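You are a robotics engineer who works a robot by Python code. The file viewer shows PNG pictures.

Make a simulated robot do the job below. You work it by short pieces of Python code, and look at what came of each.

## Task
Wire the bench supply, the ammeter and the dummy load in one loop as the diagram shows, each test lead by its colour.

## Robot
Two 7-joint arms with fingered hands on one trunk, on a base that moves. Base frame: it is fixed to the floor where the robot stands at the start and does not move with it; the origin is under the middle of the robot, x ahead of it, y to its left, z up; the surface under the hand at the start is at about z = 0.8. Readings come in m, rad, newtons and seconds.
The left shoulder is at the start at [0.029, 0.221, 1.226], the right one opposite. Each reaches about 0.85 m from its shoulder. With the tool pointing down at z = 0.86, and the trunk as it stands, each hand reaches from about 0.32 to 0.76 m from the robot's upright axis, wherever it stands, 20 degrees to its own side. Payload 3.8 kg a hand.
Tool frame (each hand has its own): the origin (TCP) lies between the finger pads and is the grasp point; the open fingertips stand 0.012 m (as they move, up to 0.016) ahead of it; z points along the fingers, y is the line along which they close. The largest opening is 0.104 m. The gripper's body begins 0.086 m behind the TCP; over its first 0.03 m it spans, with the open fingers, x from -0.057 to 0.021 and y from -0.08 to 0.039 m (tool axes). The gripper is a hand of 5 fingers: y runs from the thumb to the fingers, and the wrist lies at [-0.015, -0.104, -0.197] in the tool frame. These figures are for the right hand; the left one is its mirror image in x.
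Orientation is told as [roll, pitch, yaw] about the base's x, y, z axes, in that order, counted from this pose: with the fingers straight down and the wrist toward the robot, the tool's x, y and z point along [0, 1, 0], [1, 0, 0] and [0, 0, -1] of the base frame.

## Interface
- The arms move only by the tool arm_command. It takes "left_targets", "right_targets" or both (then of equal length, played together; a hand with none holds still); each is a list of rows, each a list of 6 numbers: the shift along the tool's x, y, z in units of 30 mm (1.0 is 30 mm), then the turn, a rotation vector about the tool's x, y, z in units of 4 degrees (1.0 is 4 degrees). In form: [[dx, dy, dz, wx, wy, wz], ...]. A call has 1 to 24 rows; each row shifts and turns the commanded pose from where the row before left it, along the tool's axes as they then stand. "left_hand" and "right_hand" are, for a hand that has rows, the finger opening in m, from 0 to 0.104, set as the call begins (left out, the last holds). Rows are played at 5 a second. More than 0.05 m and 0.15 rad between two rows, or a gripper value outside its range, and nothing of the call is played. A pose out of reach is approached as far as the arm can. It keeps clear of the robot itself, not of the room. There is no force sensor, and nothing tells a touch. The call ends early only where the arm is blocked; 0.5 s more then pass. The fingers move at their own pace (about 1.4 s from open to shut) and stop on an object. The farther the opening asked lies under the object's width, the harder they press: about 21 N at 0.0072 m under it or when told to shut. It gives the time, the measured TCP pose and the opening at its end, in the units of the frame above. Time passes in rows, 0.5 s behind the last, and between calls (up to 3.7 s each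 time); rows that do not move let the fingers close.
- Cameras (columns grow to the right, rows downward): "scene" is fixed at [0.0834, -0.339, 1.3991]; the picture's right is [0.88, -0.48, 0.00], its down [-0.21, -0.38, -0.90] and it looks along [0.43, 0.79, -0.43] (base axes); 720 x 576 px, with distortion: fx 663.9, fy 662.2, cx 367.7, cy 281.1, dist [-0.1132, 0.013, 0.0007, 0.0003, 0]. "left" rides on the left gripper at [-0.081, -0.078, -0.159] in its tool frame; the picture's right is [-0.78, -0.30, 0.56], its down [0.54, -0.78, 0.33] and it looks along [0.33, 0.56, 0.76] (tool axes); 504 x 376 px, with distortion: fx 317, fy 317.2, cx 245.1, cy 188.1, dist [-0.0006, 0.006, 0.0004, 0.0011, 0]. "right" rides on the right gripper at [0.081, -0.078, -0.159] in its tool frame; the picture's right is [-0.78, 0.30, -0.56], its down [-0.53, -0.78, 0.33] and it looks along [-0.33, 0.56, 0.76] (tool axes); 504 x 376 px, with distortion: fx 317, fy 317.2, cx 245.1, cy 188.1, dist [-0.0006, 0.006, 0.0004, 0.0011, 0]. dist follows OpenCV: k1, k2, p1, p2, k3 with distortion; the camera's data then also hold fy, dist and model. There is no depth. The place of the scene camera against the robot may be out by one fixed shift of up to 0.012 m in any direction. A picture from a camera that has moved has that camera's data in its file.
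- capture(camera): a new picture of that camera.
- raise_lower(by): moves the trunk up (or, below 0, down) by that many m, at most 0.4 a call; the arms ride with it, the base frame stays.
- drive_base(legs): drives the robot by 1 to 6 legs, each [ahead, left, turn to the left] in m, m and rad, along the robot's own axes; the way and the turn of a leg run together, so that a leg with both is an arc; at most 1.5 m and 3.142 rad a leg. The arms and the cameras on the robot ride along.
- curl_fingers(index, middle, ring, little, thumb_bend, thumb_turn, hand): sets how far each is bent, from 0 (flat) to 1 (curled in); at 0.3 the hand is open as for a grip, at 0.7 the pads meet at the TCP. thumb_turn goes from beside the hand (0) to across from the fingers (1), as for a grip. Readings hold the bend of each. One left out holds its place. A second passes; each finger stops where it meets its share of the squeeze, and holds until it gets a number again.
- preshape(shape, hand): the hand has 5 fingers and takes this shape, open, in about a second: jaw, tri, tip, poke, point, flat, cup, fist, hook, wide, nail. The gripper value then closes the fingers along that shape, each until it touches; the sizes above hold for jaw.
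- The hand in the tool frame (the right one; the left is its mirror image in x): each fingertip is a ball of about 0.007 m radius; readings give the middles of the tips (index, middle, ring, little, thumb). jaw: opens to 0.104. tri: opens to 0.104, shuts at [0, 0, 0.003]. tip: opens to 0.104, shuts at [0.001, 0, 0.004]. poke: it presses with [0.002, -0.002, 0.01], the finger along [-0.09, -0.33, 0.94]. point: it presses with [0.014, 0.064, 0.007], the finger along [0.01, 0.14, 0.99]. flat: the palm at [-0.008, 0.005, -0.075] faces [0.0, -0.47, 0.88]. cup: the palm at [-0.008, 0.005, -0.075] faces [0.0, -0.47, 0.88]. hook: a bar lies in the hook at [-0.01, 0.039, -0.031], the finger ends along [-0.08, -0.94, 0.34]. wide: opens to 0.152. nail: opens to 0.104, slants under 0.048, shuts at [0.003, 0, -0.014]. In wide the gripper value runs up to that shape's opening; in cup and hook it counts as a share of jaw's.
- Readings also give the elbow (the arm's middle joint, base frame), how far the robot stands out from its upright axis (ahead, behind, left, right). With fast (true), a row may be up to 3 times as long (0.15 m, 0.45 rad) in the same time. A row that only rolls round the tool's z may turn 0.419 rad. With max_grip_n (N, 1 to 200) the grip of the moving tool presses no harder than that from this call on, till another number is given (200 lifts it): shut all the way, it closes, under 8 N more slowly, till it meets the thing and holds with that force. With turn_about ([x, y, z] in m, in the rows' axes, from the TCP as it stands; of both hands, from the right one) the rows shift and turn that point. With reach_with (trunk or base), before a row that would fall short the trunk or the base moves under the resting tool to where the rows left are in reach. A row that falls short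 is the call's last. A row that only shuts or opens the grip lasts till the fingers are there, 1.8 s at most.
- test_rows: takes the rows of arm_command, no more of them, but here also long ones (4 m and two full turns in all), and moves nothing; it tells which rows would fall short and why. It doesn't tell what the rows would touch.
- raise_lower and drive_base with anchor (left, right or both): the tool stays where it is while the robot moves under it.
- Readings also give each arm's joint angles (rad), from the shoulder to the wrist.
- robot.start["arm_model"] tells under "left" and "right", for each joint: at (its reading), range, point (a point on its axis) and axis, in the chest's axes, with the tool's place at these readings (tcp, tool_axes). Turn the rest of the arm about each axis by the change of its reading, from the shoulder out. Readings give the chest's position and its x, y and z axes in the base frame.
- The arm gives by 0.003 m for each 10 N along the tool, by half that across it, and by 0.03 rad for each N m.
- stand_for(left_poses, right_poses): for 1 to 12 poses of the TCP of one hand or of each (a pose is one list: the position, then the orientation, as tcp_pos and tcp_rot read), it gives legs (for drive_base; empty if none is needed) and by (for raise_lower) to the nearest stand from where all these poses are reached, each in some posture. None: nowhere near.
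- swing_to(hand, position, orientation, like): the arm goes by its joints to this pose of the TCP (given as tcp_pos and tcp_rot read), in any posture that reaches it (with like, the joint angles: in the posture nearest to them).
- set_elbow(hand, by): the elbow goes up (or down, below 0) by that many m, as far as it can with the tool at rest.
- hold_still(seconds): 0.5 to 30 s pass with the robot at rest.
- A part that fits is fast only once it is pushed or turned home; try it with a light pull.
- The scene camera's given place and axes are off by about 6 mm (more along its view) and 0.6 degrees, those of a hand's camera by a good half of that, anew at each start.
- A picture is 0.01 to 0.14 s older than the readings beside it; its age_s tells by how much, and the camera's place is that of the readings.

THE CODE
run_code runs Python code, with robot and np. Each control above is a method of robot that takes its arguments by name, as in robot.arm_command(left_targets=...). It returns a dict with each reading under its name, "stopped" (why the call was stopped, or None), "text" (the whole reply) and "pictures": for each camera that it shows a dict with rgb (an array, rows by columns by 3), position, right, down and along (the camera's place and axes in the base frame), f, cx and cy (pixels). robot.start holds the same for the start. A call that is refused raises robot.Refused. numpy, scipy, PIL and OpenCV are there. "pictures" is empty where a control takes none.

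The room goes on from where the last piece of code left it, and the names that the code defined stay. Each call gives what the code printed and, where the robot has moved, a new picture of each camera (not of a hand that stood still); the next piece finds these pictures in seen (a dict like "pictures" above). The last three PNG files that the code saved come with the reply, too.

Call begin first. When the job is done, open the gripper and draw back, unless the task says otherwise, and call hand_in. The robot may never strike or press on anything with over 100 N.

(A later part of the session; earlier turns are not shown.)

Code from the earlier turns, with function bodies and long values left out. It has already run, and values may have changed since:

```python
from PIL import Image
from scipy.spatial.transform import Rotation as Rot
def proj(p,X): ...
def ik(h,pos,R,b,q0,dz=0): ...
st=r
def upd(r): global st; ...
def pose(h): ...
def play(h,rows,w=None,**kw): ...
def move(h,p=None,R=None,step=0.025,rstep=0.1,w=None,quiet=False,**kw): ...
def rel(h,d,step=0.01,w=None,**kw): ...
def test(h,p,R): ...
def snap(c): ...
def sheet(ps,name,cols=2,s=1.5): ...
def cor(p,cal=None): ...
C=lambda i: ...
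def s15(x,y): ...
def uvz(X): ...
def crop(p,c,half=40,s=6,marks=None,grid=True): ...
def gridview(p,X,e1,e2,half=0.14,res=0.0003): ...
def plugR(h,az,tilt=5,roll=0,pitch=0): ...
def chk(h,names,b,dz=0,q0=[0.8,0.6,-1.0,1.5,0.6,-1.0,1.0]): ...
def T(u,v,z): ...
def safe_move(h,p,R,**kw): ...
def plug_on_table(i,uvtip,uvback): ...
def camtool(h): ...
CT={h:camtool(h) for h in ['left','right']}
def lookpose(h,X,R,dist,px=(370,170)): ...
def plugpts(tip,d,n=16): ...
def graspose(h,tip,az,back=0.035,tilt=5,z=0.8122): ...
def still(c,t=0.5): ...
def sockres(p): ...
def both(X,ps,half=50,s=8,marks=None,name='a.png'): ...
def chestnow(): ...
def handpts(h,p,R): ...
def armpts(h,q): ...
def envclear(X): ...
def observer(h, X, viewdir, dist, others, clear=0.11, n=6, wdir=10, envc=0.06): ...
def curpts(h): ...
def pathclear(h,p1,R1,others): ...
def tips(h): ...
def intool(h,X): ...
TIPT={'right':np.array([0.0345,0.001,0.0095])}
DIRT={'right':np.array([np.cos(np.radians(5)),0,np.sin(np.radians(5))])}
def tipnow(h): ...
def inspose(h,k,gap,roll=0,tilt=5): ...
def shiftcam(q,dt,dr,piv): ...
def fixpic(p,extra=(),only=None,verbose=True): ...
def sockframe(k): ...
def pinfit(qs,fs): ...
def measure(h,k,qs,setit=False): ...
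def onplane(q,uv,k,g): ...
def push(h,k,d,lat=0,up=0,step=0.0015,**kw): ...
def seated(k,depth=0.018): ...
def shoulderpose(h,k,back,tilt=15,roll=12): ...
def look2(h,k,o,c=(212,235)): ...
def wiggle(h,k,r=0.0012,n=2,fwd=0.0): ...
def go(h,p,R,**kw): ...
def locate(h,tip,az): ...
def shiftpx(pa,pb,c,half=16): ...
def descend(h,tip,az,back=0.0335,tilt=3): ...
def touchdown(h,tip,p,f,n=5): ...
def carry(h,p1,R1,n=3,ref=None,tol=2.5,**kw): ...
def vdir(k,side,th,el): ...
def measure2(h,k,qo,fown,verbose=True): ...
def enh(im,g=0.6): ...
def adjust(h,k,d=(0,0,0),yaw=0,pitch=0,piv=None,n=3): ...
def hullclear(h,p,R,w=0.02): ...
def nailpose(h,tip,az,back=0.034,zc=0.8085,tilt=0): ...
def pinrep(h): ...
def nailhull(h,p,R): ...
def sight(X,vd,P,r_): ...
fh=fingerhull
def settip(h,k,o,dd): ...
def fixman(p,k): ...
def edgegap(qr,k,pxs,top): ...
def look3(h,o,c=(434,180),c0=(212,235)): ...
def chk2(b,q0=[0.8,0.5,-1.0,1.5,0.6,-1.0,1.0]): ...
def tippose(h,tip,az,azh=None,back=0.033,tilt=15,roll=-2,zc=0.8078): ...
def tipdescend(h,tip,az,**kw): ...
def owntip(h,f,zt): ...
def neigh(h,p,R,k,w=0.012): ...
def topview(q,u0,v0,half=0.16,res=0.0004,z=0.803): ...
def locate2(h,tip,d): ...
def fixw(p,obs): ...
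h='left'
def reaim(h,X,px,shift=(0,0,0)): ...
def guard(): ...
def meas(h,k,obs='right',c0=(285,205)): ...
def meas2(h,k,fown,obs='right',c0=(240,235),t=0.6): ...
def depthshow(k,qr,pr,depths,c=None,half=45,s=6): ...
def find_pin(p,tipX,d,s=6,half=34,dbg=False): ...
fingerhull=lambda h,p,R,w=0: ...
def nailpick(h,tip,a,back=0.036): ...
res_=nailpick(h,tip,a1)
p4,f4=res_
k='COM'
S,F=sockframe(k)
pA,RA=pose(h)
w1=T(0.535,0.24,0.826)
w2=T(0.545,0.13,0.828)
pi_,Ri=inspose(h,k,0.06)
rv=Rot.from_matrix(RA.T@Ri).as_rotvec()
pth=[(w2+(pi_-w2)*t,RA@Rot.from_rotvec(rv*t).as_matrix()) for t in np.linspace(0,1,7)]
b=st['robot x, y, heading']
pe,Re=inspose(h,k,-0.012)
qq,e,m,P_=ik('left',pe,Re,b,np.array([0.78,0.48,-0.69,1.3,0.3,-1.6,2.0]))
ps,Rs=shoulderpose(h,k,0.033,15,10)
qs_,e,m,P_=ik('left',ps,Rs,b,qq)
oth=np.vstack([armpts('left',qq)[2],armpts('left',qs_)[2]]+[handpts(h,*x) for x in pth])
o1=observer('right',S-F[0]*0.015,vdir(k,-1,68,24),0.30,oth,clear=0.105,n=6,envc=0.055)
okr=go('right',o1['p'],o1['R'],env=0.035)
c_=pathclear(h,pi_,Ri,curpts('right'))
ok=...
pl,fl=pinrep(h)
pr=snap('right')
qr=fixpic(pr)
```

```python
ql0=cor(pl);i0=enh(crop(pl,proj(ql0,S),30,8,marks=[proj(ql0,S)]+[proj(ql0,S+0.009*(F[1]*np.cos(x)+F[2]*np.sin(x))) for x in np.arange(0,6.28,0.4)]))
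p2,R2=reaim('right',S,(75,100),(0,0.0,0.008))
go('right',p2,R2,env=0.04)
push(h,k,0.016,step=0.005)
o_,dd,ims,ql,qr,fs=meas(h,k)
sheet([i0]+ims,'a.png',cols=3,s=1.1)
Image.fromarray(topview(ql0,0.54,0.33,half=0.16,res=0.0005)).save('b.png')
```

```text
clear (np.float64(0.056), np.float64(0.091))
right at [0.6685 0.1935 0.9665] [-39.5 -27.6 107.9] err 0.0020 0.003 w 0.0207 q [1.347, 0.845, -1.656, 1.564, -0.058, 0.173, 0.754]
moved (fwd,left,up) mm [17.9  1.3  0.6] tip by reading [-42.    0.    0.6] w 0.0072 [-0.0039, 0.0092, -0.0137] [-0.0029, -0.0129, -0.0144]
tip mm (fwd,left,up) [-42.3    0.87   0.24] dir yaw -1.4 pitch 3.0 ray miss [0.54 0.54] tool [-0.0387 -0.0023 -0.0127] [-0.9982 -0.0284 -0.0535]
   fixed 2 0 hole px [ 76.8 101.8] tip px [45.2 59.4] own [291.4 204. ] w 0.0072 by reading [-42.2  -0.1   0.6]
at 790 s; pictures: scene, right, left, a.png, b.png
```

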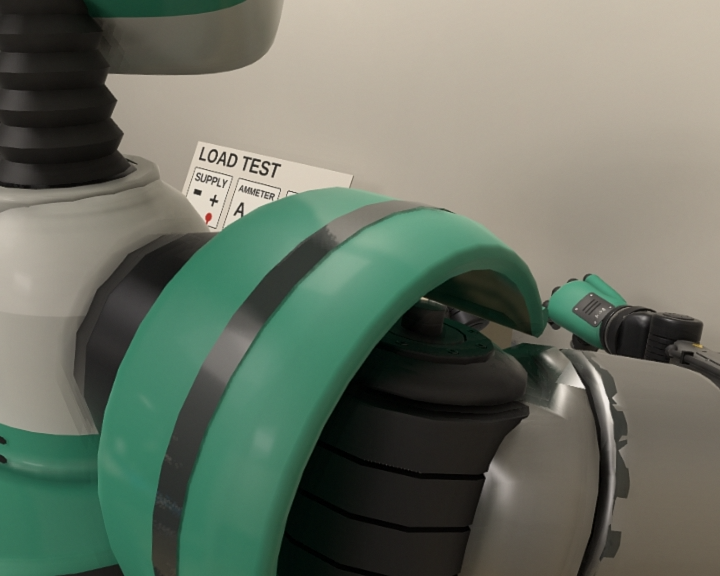

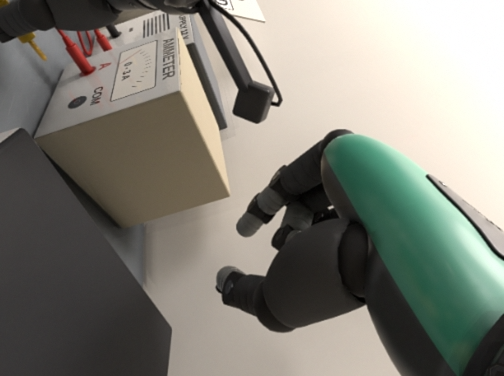

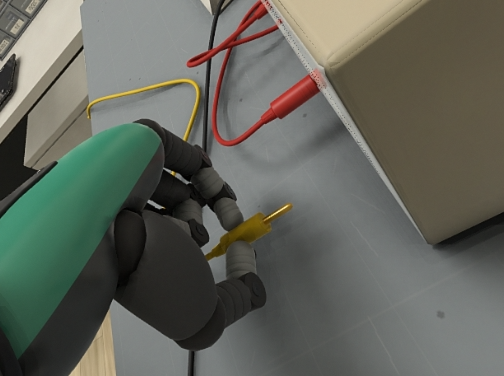

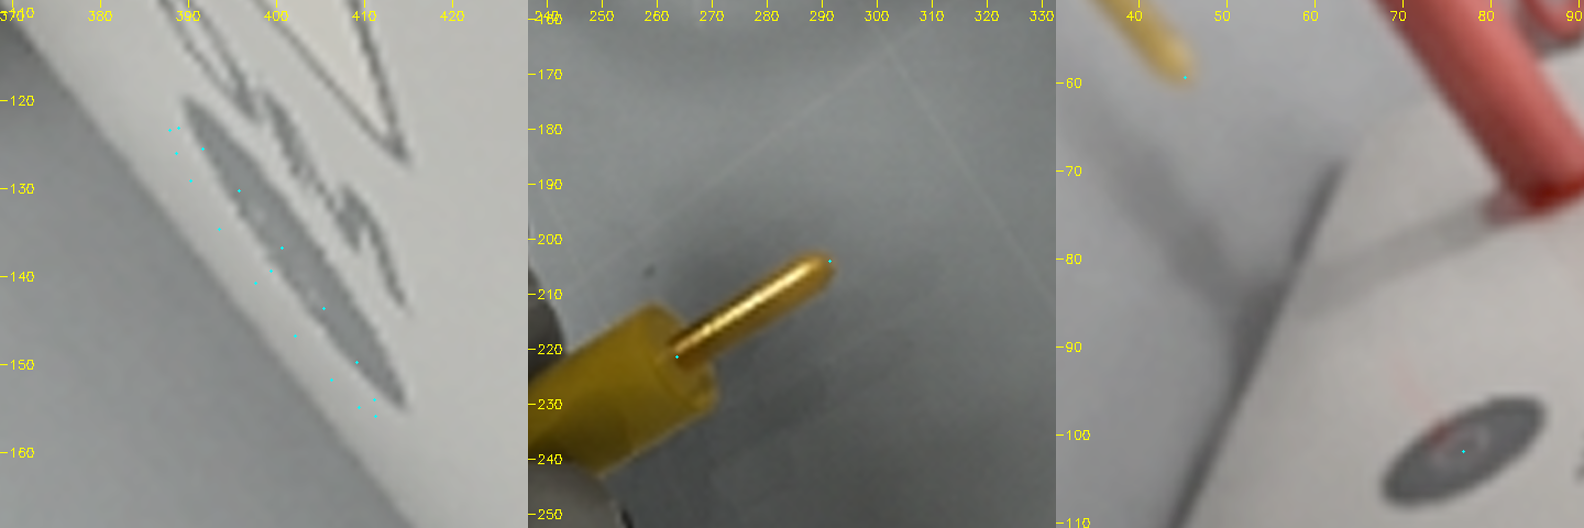

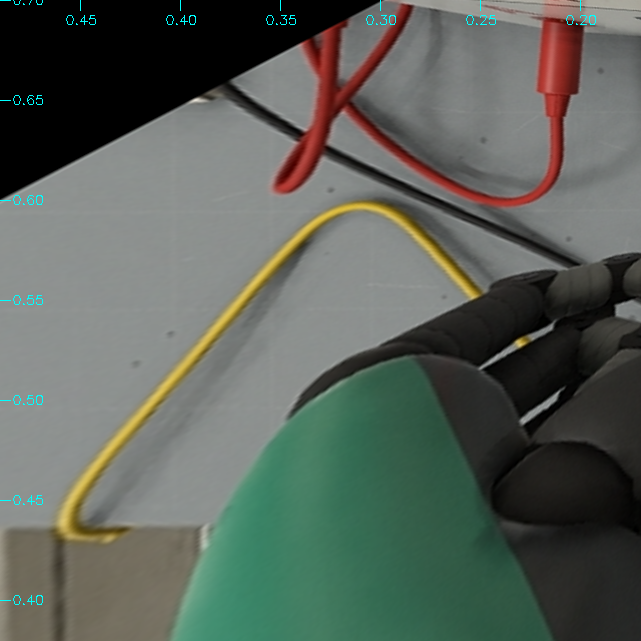

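```python
TIPT[h]=np.array([-0.0387,-0.0026,-0.0128]);DIRT[h]=np.array([-0.9982,-0.0284,-0.0535]);fown=dict(fs[0])
adjust(h,k,d=(0.014,-0.0004,-0.0002),yaw=1.4,pitch=-1.2,n=5)
o_,dd,ims,qr,f=meas2(h,k,fown);out=[ims[1]]
push(h,k,0.013,lat=-0.5*o_[1],up=-0.5*o_[2],step=0.004)
o_,dd,ims,qr,f=meas2(h,k,fown);out.append(ims[1]);qA=qr
sheet(out,'a.png',s=1.2)
pp_,RR_=pose(h);print(hullclear(h,pp_+F[0]*0.028,RR_)[0],np.linalg.norm(handpts(h,pp_+F[0]*0.028,RR_)[:,None]-curpts('right')[None],axis=2).min())
```

```text
tip mm (fwd,left,up) [-29.02  -0.18  -0.21] dir yaw 0.1 pitch 1.2 ray miss [0.24 0.24] tool [-0.0393 -0.0024 -0.0126]
   fixed 2 hole px [ 76.7 101.6] tip px [55.2 74.3] base px [39.7 55.2] w 0.0072 by reading [-29.6  -0.4  -0. ]
moved (fwd,left,up) mm [12.6 -0.2 -1.3] tip by reading [-17.   -0.6  -1.3] w 0.0072 [-0.0039, 0.0092, -0.0137] [-0.0029, -0.0129, -0.0144]
tip mm (fwd,left,up) [-15.79   0.02  -0.25] dir yaw 0.7 pitch 0.1 ray miss [0.47 0.47] tool [-0.0398 -0.0018 -0.0137]
   fixed 1 hole px [ 77.  101.7] tip px [65.6 86.9] base px [51.4 68.9] w 0.0072 by reading [-16.9  -0.8  -1.1]
[18. 15. 11.  5. 28. 46. 63. 16. 19. 20. 18. 13.  2.  9. 52. 56.] 0.08456149982383011
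at 794 s; pictures: scene, left, a.png
```

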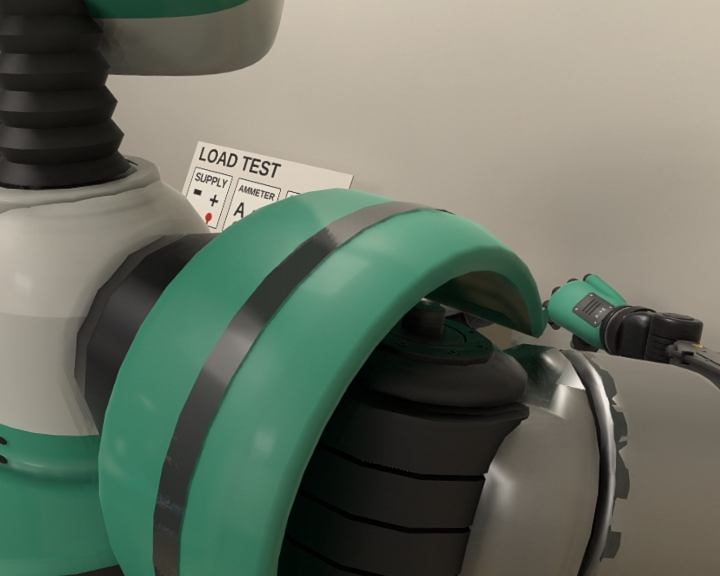

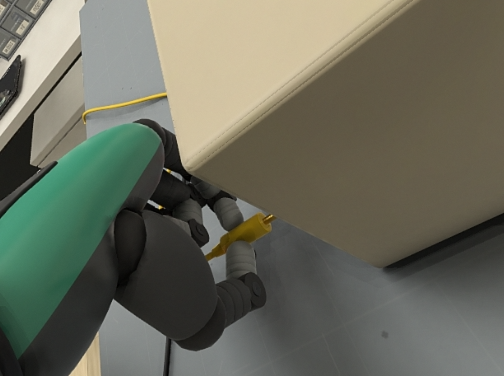

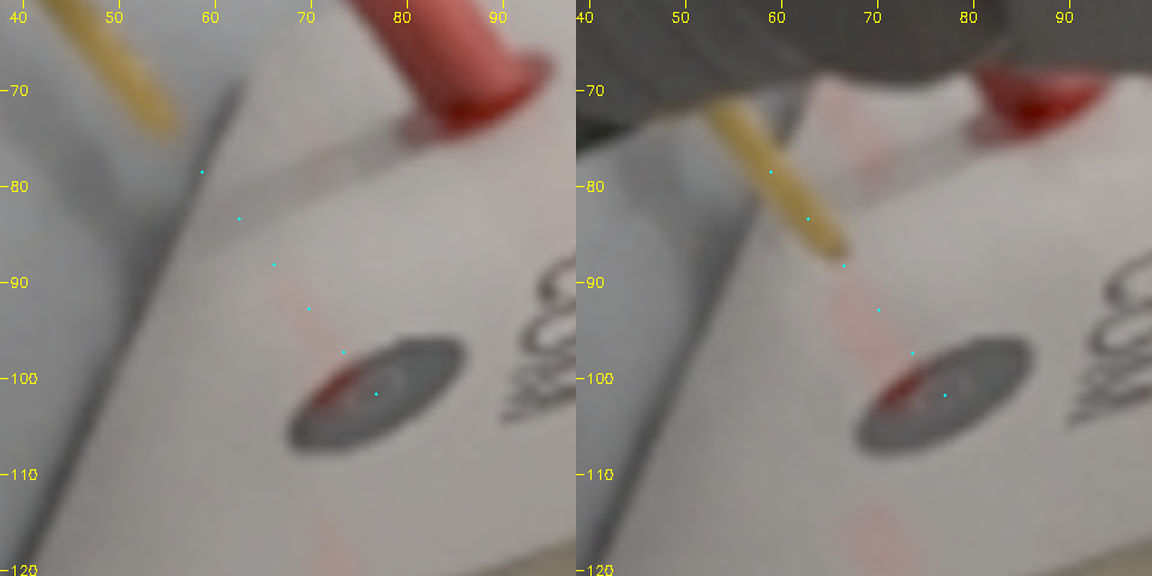

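```python
push(h,k,0.0138,up=0.0002,step=0.003)
o_,dd,ims,qr,f=meas2(h,k,fown)
out=[ims[1]]
if o_ is not None and np.hypot(o_[1],o_[2])<0.0012:
    push(h,k,0.002-o_[0])
    pr=still('right');out.append(depthshow(k,qA,pr,[0.002],half=40))
    push(h,k,0.0045)
    pr=still('right');out.append(depthshow(k,qA,pr,[0.0065],half=40))
out.append(crop(snap(h),(250,235),48,5))
sheet(out,'a.png',s=1.1)
```

```text
moved (fwd,left,up) mm [14.4  0.6  0.5] tip by reading [-2.4 -0.3 -0.8] w 0.0068 [-0.0029, 0.0097, -0.0127] [-0.0019, -0.0115, -0.0154]
tip mm (fwd,left,up) [-2.47  0.82 -1.41] dir yaw 0.3 pitch 0.7 ray miss [0.01 0.01] tool [-0.0387 -0.0017 -0.0122]
   fixed 1 hole px [ 76.8 101.6] tip px [74.  99.4] base px [60.6 82.9] w 0.0063 by reading [-2.5 -0.1 -0.8]
at 796 s; pictures: scene, left, a.png
```

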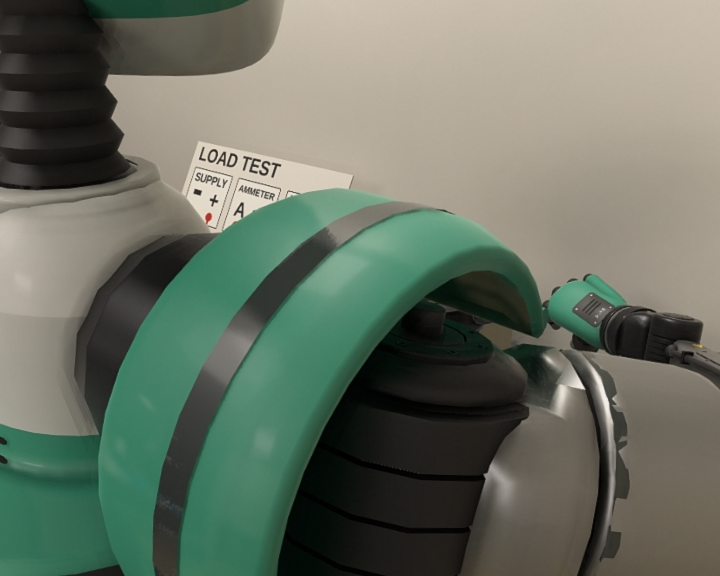

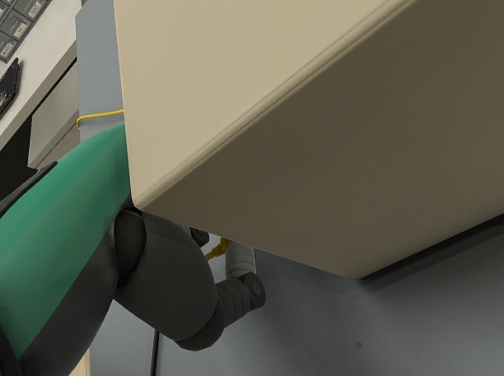

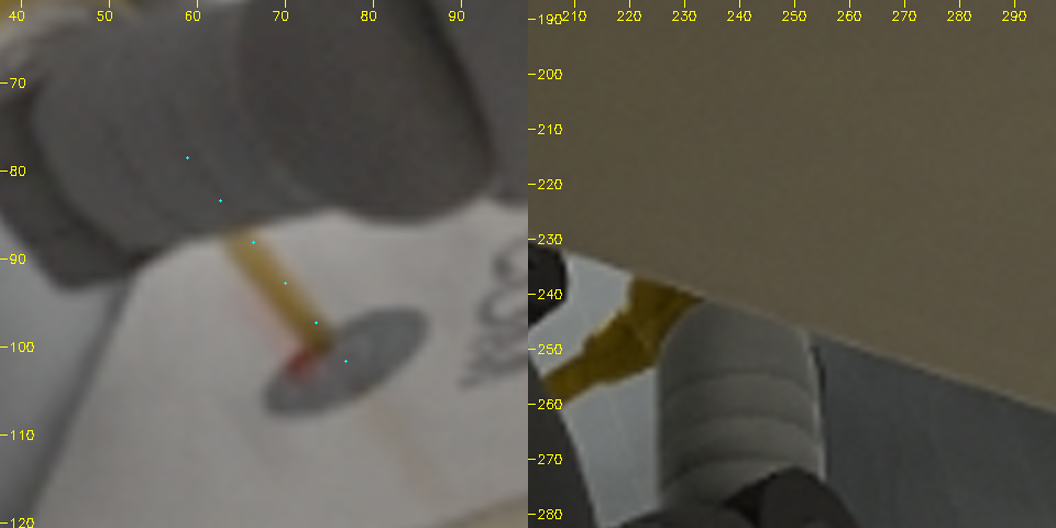

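```python
push(h,k,0.0,lat=-0.0003,up=0.0011)
o_,dd,ims,qr,f=meas2(h,k,fown)
out=[ims[1]]
if o_ is not None and np.hypot(o_[1],o_[2])<0.0012:
    push(h,k,0.002-o_[0])
    pr=still('right');out.append(depthshow(k,qA,pr,[0.002],half=40))
    push(h,k,0.0045)
    pr=still('right');out.append(depthshow(k,qA,pr,[0.0065],half=40))
out.append(crop(snap(h),(250,235),48,5))
sheet(out,'a.png',s=1.1)
```

```text
moved (fwd,left,up) mm [-1.  -0.3  2.5] tip by reading [-3.5 -0.4  1.7] w 0.0063 [-0.0033, 0.0086, -0.0135] [-0.0035, -0.0126, -0.0147]
tip mm (fwd,left,up) [-2.99 -0.6   0.61] dir yaw 0.1 pitch 0.9 ray miss [0.03 0.03] tool [-0.0394 -0.0029 -0.0118]
   fixed 1 hole px [ 76.8 101.6] tip px [75.2 99.1] base px [61.8 82.4] w 0.0063 by reading [-3.7 -0.3  1.6]
moved (fwd,left,up) mm [ 5.7  0.4 -0.3] tip by reading [2.  0.1 1.3] w 0.0063 [-0.0033, 0.0086, -0.0135] [-0.0035, -0.0126, -0.0147]
moved (fwd,left,up) mm [3.9 0.7 0.2] tip by reading [6.  0.7 1.6] w 0.0063 [-0.0033, 0.0086, -0.0135] [-0.0035, -0.0126, -0.0147]
at 800 s; pictures: scene, left, a.png
```

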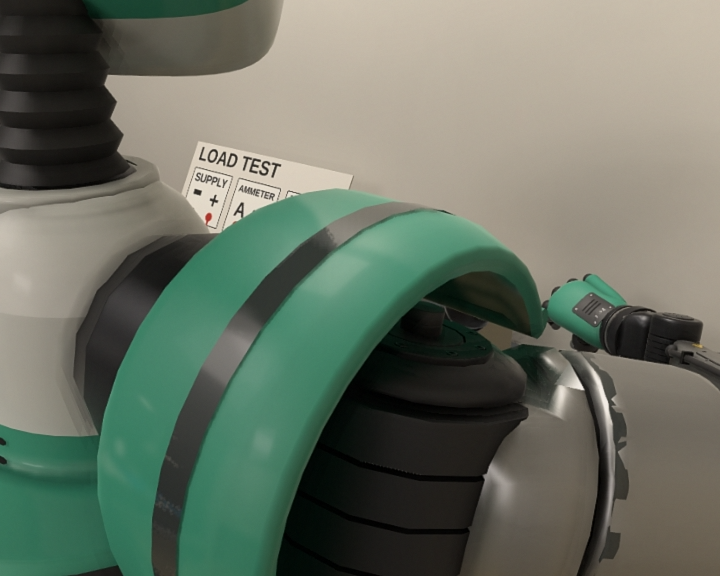

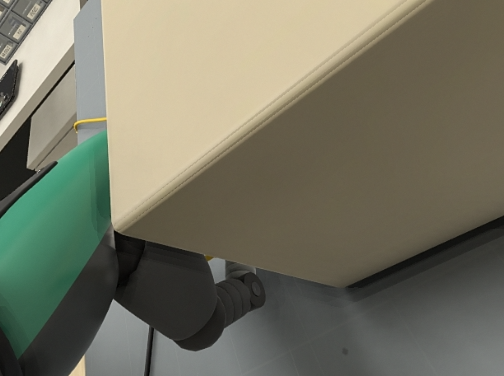

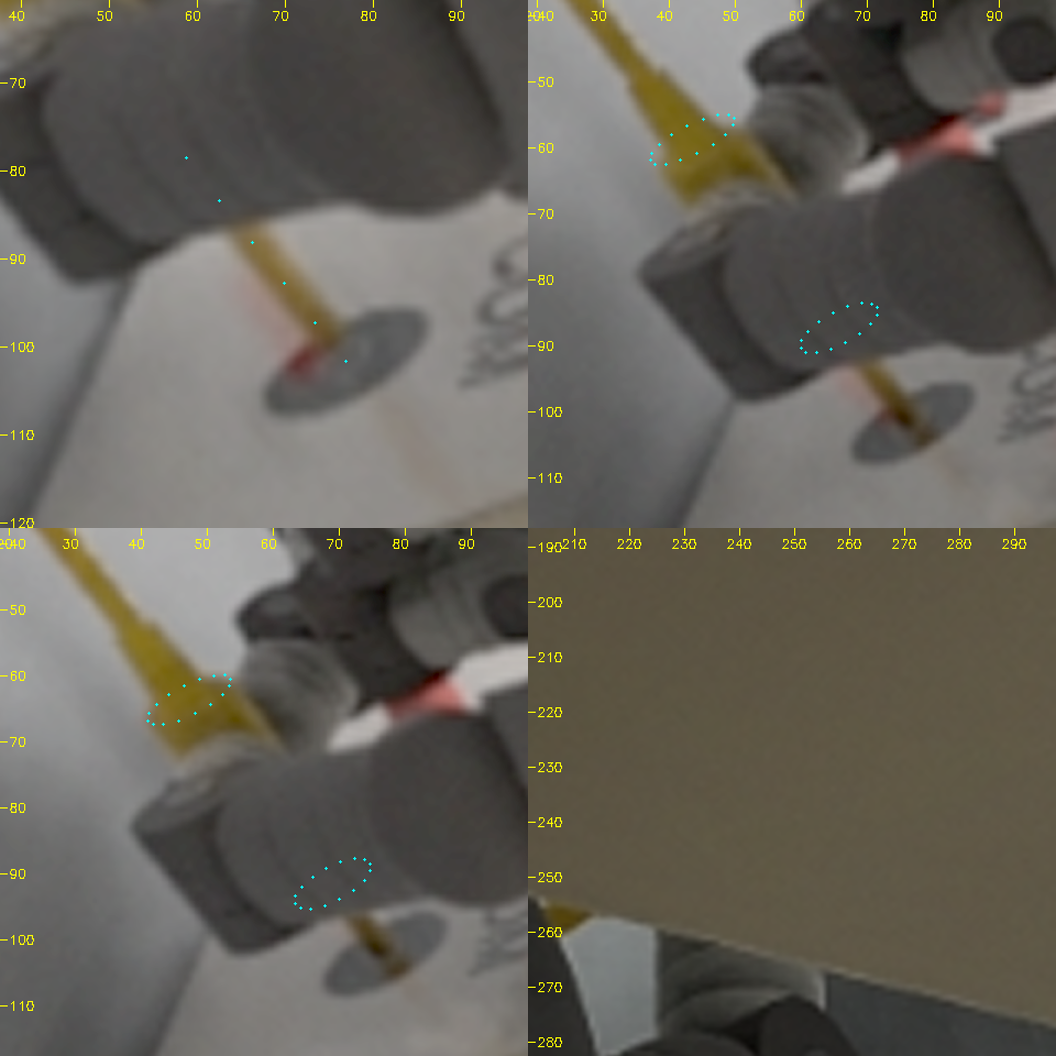

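```python
piv=tips(h)[[0,4]].mean(0)
adjust(h,k,pitch=4,piv=piv,n=4)
play(h,[[0]*6]*3,0.0,max_grip_n=12)
out=[]
for fw,dp in ((0.004,0.0105),(0.0035,0.014)):
    wiggle(h,k,r=0.0008,n=1,fwd=fw)
    print(st['left_width'],(F@(tipnow(h)[0]-S)*1000).round(1),hullclear(h,*pose(h))[0])
    pr=still('right');out.append(depthshow(k,qA,pr,[dp],half=40))
sheet(out,'a.png',s=1.2)
```

```text
0.0059 [8.6 0.5 3.7] [21. 18. 16. 12. 32. 50. 68. 19. 22. 23. 22. 18. 10. 19. 58. 59.]
0.0059 [12.   0.5  3.6] [17. 15. 12.  9. 28. 47. 64. 15. 18. 19. 19. 14.  6. 16. 58. 59.]
at 808 s; pictures: scene, left, a.png
```

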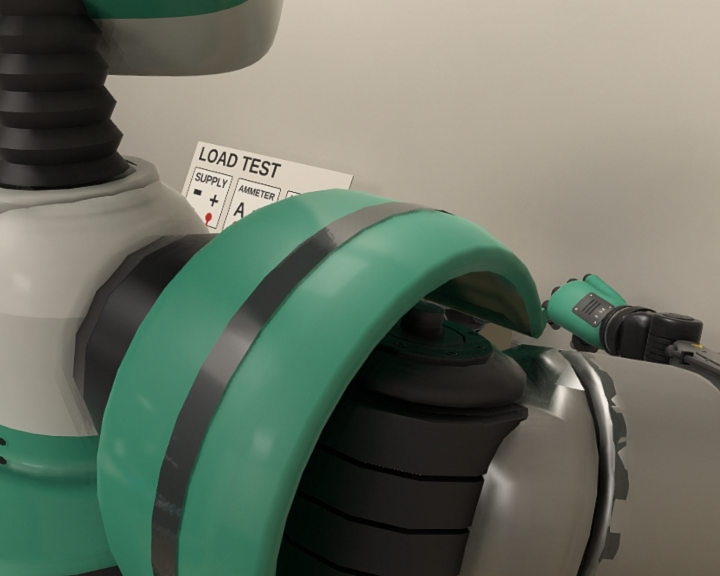

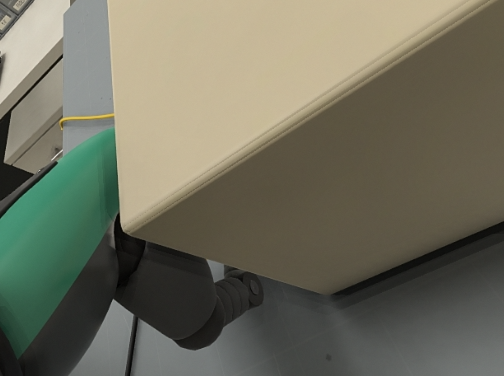

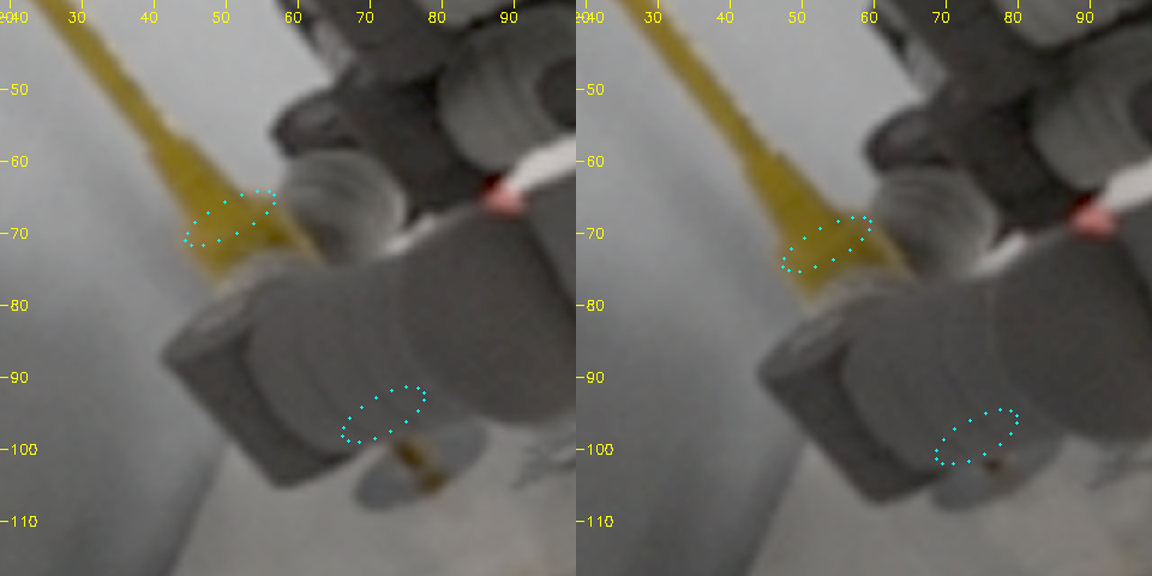

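```python
play(h,[[0]*6]*5,0.020)
push(h,k,-0.003,up=0.002)
push(h,k,-0.010,up=0.022,step=0.005)
pr1=still('right');i1=depthshow(k,qA,pr1,[0.013])
push(h,k,-0.075,lat=0.005,up=0.06,step=0.02)
upd(robot.preshape(shape='tip',hand=h));play(h,[[0]*6]*6,0.021);fingerhull=fh
for rl in (8,10,12):
    ps,Rs=shoulderpose(h,k,0.040,15,rl);ps2,Rs2=shoulderpose(h,k,0.030,15,rl)
    print(rl,hullclear(h,ps2,Rs2,0.005)[0].min(),neigh(h,ps,Rs,'A',0.021),neigh(h,ps2,Rs2,'A',0.005),np.linalg.norm(handpts(h,ps2,Rs2)[:,None]-curpts('right')[None],axis=2).min().round(3),test(h,ps,Rs)[:21])
pl=snap(h);ql=cor(pl)
sheet([i1,topview(ql,0.52,0.33,half=0.16,res=0.0006)],'a.png',s=1.2);print(st['left_joint angles'])
```

```text
moved (fwd,left,up) mm [-2.9 -2.   2. ] tip by reading [10.5 -1.6  5. ] w 0.0199 [-0.0033, 0.0166, -0.0141] [-0.0019, -0.0182, -0.0155]
moved (fwd,left,up) mm [-9.8  1.5 22.4] tip by reading [ 0.7 -0.1 27.4] w 0.0199 [-0.0033, 0.0166, -0.0141] [-0.0019, -0.0182, -0.0155]
moved (fwd,left,up) mm [-75.5   5.   59.2] tip by reading [-74.8   4.7  86.4] w 0.0199 [-0.0033, 0.0166, -0.0141] [-0.0019, -0.0182, -0.0155]
8 22.0 0.016 0.0223 0.114 every row is in reach
10 22.0 0.0152 0.0209 0.121 every row is in reach
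12 22.0 0.0146 0.0196 0.129 every row is in reach
[1.363, 0.428, -1.571, 1.566, 0.984, -2.014, 2.635]
at 818 s; pictures: scene, left, a.png
```

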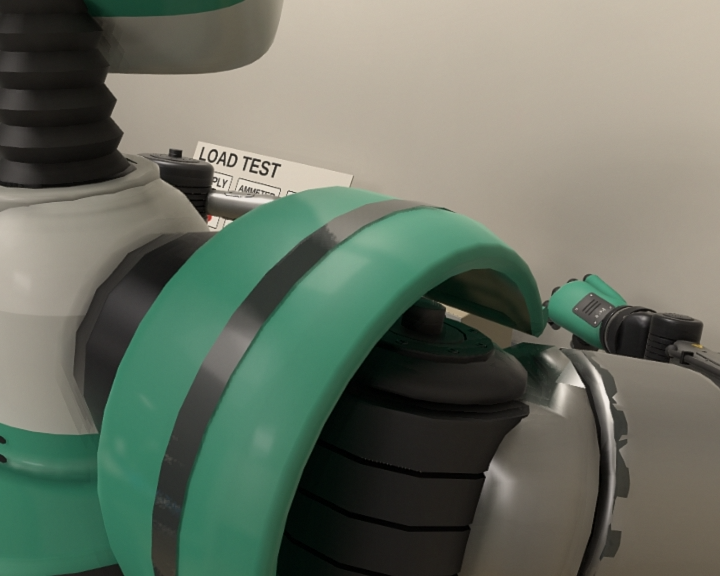

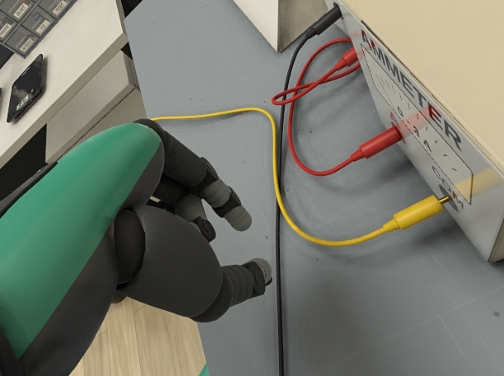

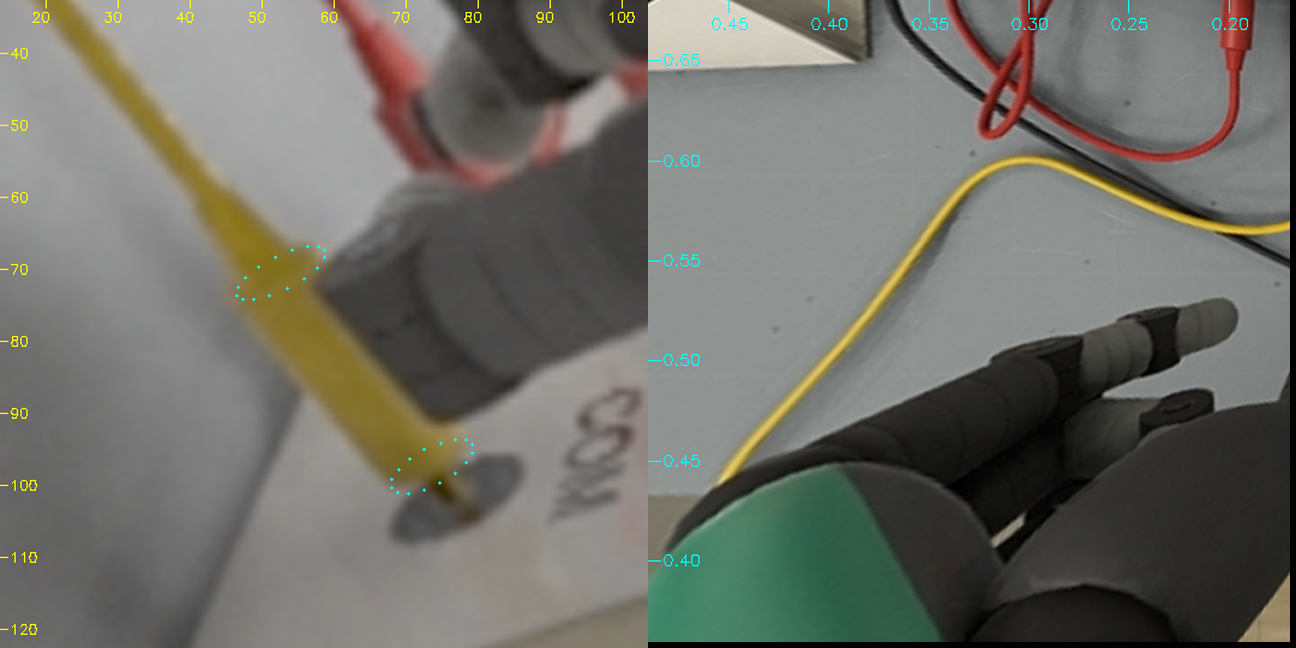

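```python
guard()
ps,Rs=shoulderpose(h,k,0.040,15,12)
move(h,ps+[0,0,0.03],Rs,step=0.015,rstep=0.07)
move(h,ps+[0,0,0.012],Rs,step=0.008)
pl=still(h);i1=crop(pl,(280,235),48,5,marks=[(262.5,241)])
move(h,ps+[0,0,0.0005],Rs,step=0.003)
pl=still(h);i2=crop(pl,(280,235),48,5,marks=[(258,238.5)])
pr=snap('right');qr=fixpic(pr)
i3=depthshow(k,qr,pr,[0.012],half=40)
print((F@(tips(h)[[0,4]]-S).T*1000).T.round(1))
sheet([i1,i2,i3],'a.png',cols=3,s=1)
```

```text
left at [0.5455 0.3482 0.8737] [-14.8  11.7 108.8] err 0.0015 0.008 w 0.0202 q [1.344, 0.442, -1.599, 1.431, 0.894, -1.639, 2.658]
left at [0.5449 0.3468 0.8556] [-15.1  12.1 108.2] err 0.0012 0.005 w 0.0202 q [1.311, 0.438, -1.607, 1.419, 0.867, -1.6, 2.663]
left at [0.544  0.3487 0.8429] [-15.2  12.  108.7] err 0.0012 0.007 w 0.0202 q [1.29, 0.429, -1.611, 1.395, 0.852, -1.581, 2.67]
fix right 2 [-0.2 -0.6 -0.8 -0.5 -0.1  0.6] res 0.3
[[-39.8  17.5  -4.4]
 [-40.1 -17.2   3.5]]
at 823 s; pictures: scene, left, a.png
```

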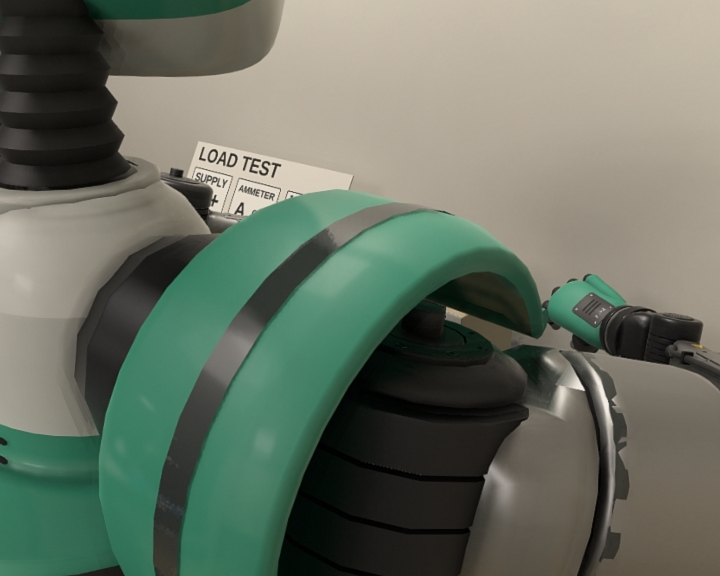

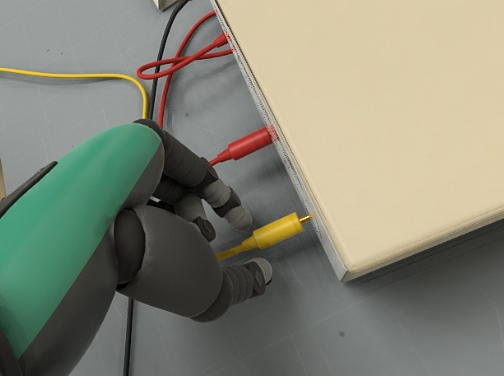

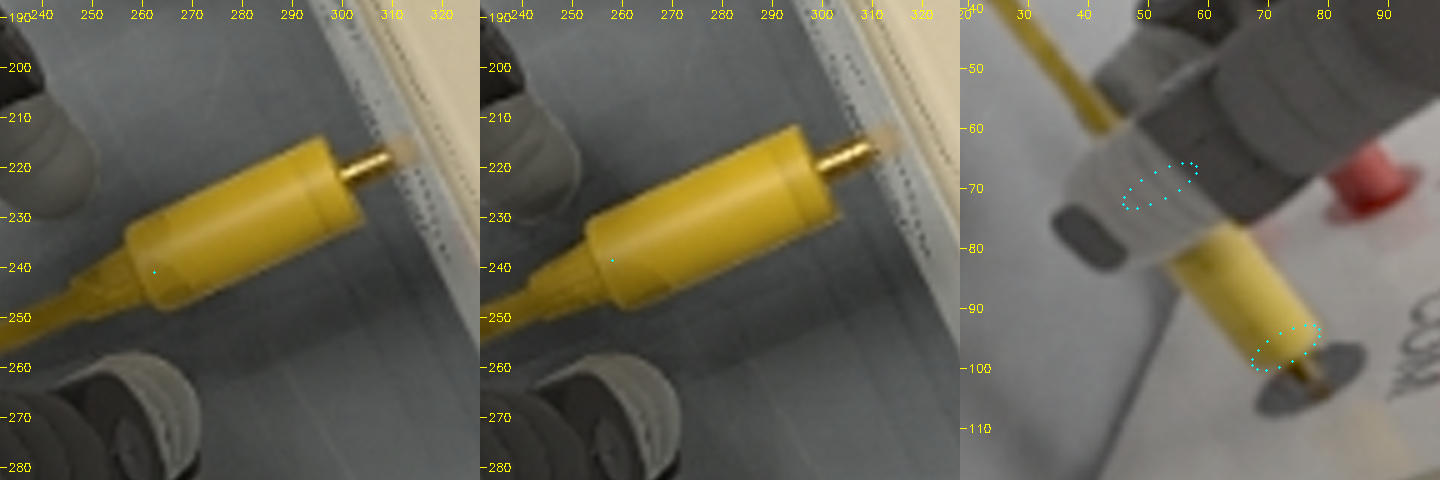

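```python
push(h,k,-0.001)
play(h,[[0]*6]*6,0.0,max_grip_n=16)
out=[]
for i in range(3):
    wiggle(h,k,r=0.001,n=2,fwd=0.004)
    print('w',st['left_width'],(F@(pose('left')[0]-S)*1000).round(1),st['stopped'])
    if i:
        pl=still(h);out.append(crop(pl,(275,228),45,5));pr=snap('right');out.append(depthshow(k,qr,pr,[0.018],half=37))
sheet(out,'a.png',s=1.1)
```

```text
moved (fwd,left,up) mm [-1.9 -1.2 -1.3] tip by reading [-8.9  2.8 24.7] w 0.0202 [0.0, 0.0171, 0.0045] [0.0002, -0.0185, 0.0039]
w 0.0001 [-40.4   2.1   3.1] None
w 0.0001 [-37.6   2.    4.4] None
w 0.0001 [-37.8   1.7   2.6] None
at 838 s; pictures: scene, left, a.png
```

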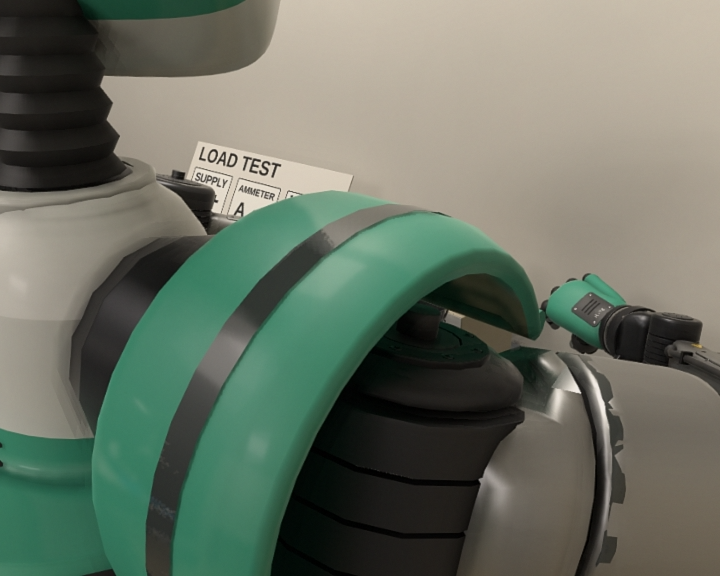

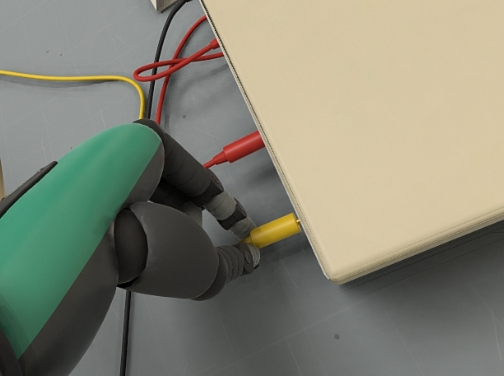

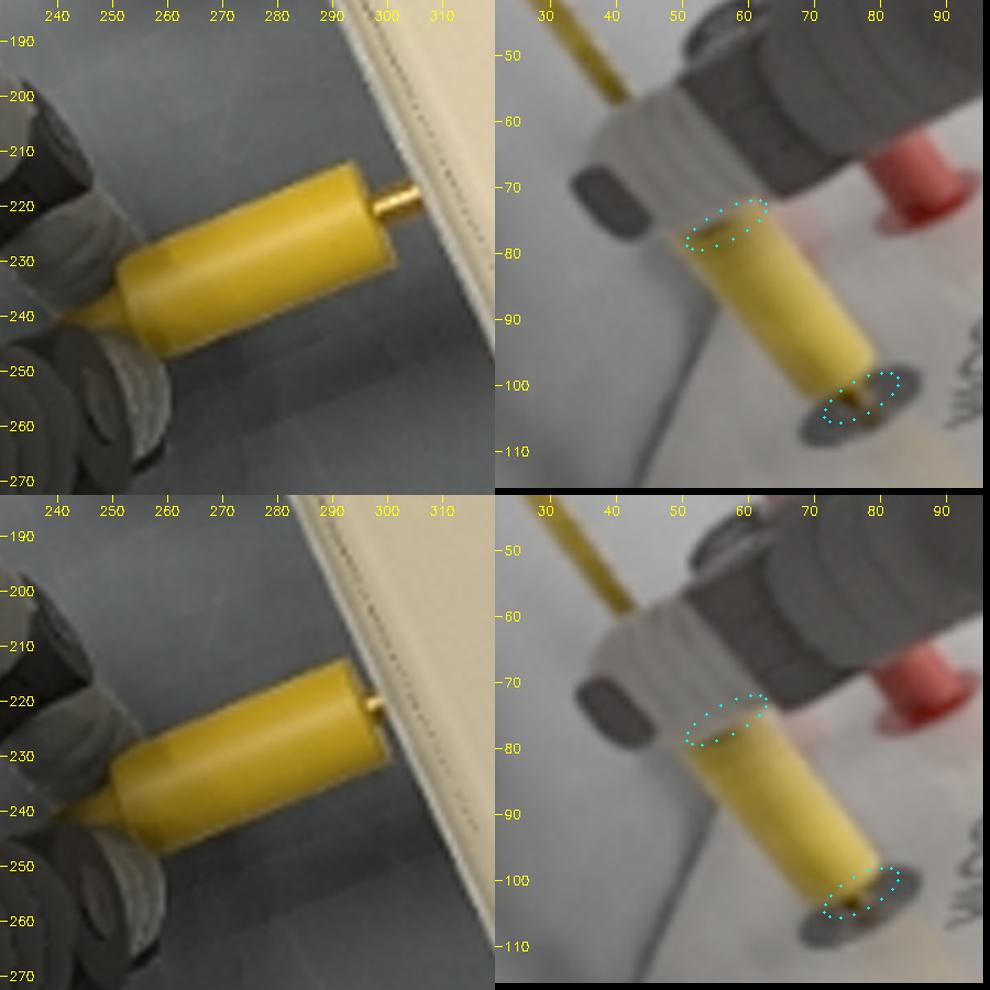

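```python
out=[]
wiggle(h,k,r=0.001,n=2,fwd=0.0025)
print('w',st['left_width'],(F@(pose('left')[0]-S)*1000).round(1),st['stopped'])
pl=still(h);out.append(crop(pl,(275,228),45,5));pr=snap('right');qr=fixpic(pr);out.append(depthshow(k,qr,pr,[0.018],half=37))
sheet(out,'a.png',s=1.2)
```

```text
w 0.0001 [-32.5   1.2   2.9] None
fix right 1 [-0.9 -0.  -0.2 -0.1  0.3  0.6] res 0.1
at 843 s; pictures: scene, left, a.png
```

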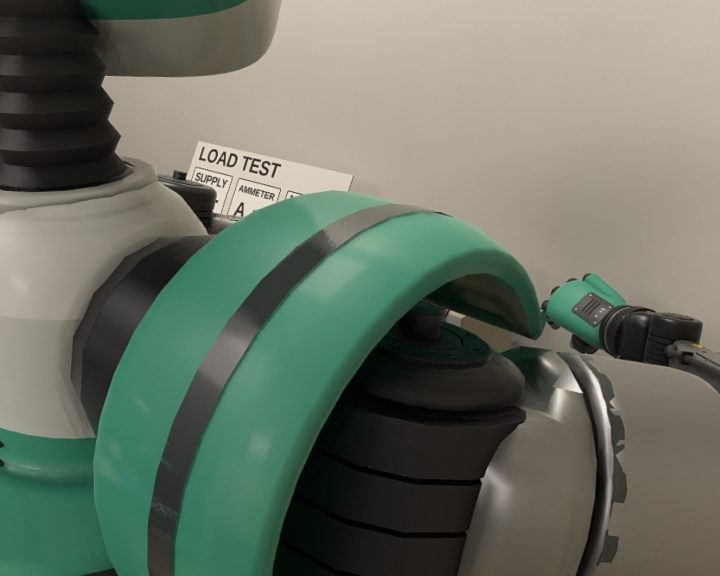

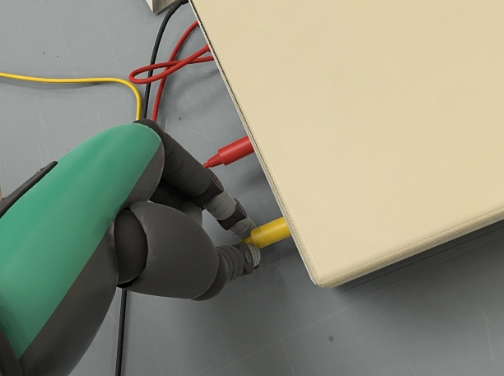

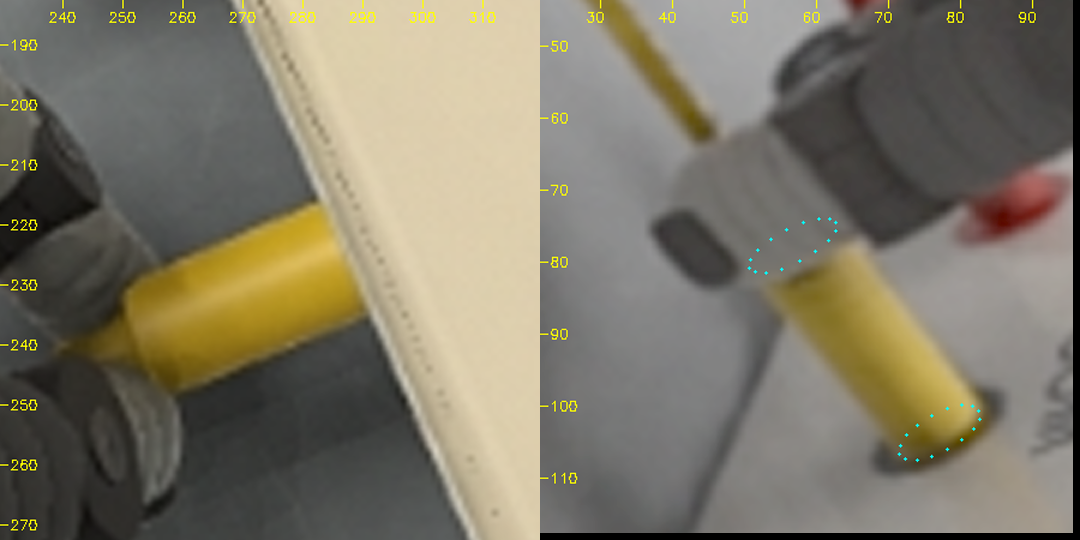

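```python
push(h,k,-0.005)
play(h,[[0]*6]*5,0.021)
push(h,k,-0.015,lat=0.004,up=0.035,step=0.006)
pl=still(h);pr=snap('right');qr=fixpic(pr);ql=fixpic(pl)
sheet([crop(pl,proj(ql,S-F[0]*0.015),48,5,marks=[proj(ql,x) for x in seated(k)]),depthshow(k,qr,pr,[0.018],half=40)],'a.png',s=1.3)
push(h,k,-0.05,up=0.05,step=0.02)
# a pose to view the front edge near v=0.44
Rv=plugR(h,-85,0);pv=T(0.47,0.46,0.93)
print(test(h,pv,Rv)[:100],pathclear(h,pv,Rv,curpts('right')))
c_,Rct_=CT[h];print('cam',uvz(pv+Rv@c_))
```

```text
moved (fwd,left,up) mm [-1.2  0.7  0.3] tip by reading [ 0.3  4.3 25.6] w 0.0001 [-0.0018, 0.0083, 0.0039] [0.0032, -0.0068, 0.0028]
moved (fwd,left,up) mm [-14.6   3.4  34.9] tip by reading [-13.4   7.6  59.8] w 0.0222 [-0.0001, 0.0188, 0.0044] [-0.0002, -0.0195, 0.002]
fix right 1 [-0.4 -0.6 -1.6 -1.3 -0.4  0.4] res 0.2
moved (fwd,left,up) mm [-50.5  -0.3  49. ] tip by reading [-62.9   7.9 110.4] w 0.0222 [-0.0001, 0.0188, 0.0044] [-0.0002, -0.0195, 0.002]
every row is in reach
left fingertips at the last pose, as now bent (base frame): [[0.278, 0.604, 0. (np.float64(0.094), np.float64(0.188))
cam [0.3668 0.4076 1.0852]
at 849 s; pictures: scene, left, a.png
```

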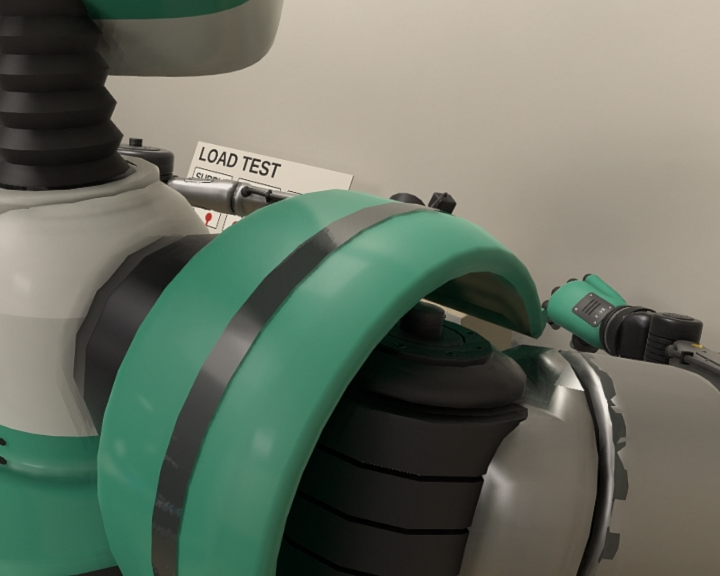

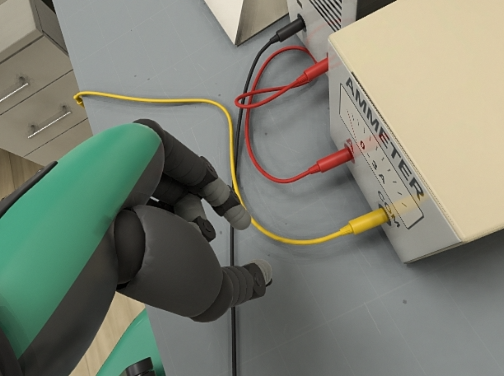

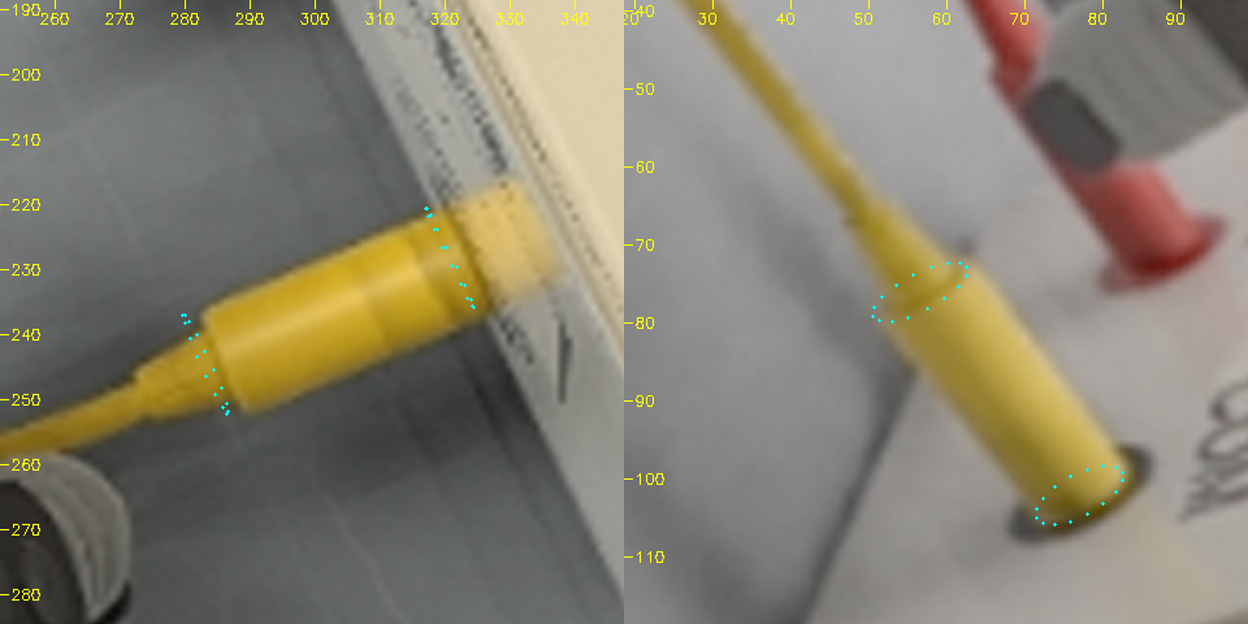

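```python
go(h,pv,Rv)
pa=still(h)
rel(h,T(-0.06,0.0,-0.04),step=0.02)
pb=still(h)
X_=T(0.425,0.44,0.78)
sheet([crop(pa,proj(cor(pa),X_),60,5),crop(pb,proj(cor(pb),X_),60,5)],'a.png',s=1.1)
print(st['left_joint angles'],uvz(np.array(st['left_elbow'])))
```

```text
clear (np.float64(0.094), np.float64(0.188))
left at [0.2599 0.6032 0.9317] [-0.3  0.3  4.9] err 0.0018 0.008 w 0.0222 q [1.4, 1.834, -1.651, 1.916, 1.751, -0.639, -0.36]
left moved [-0.0563 -0.022  -0.0396] asked [-0.0555 -0.0227 -0.04  ] w 0.0222
[1.412, 1.965, -1.834, 2.005, 1.763, -0.504, -0.48] [0.0219 0.4906 1.2387]
at 856 s; pictures: scene, left, a.png
```

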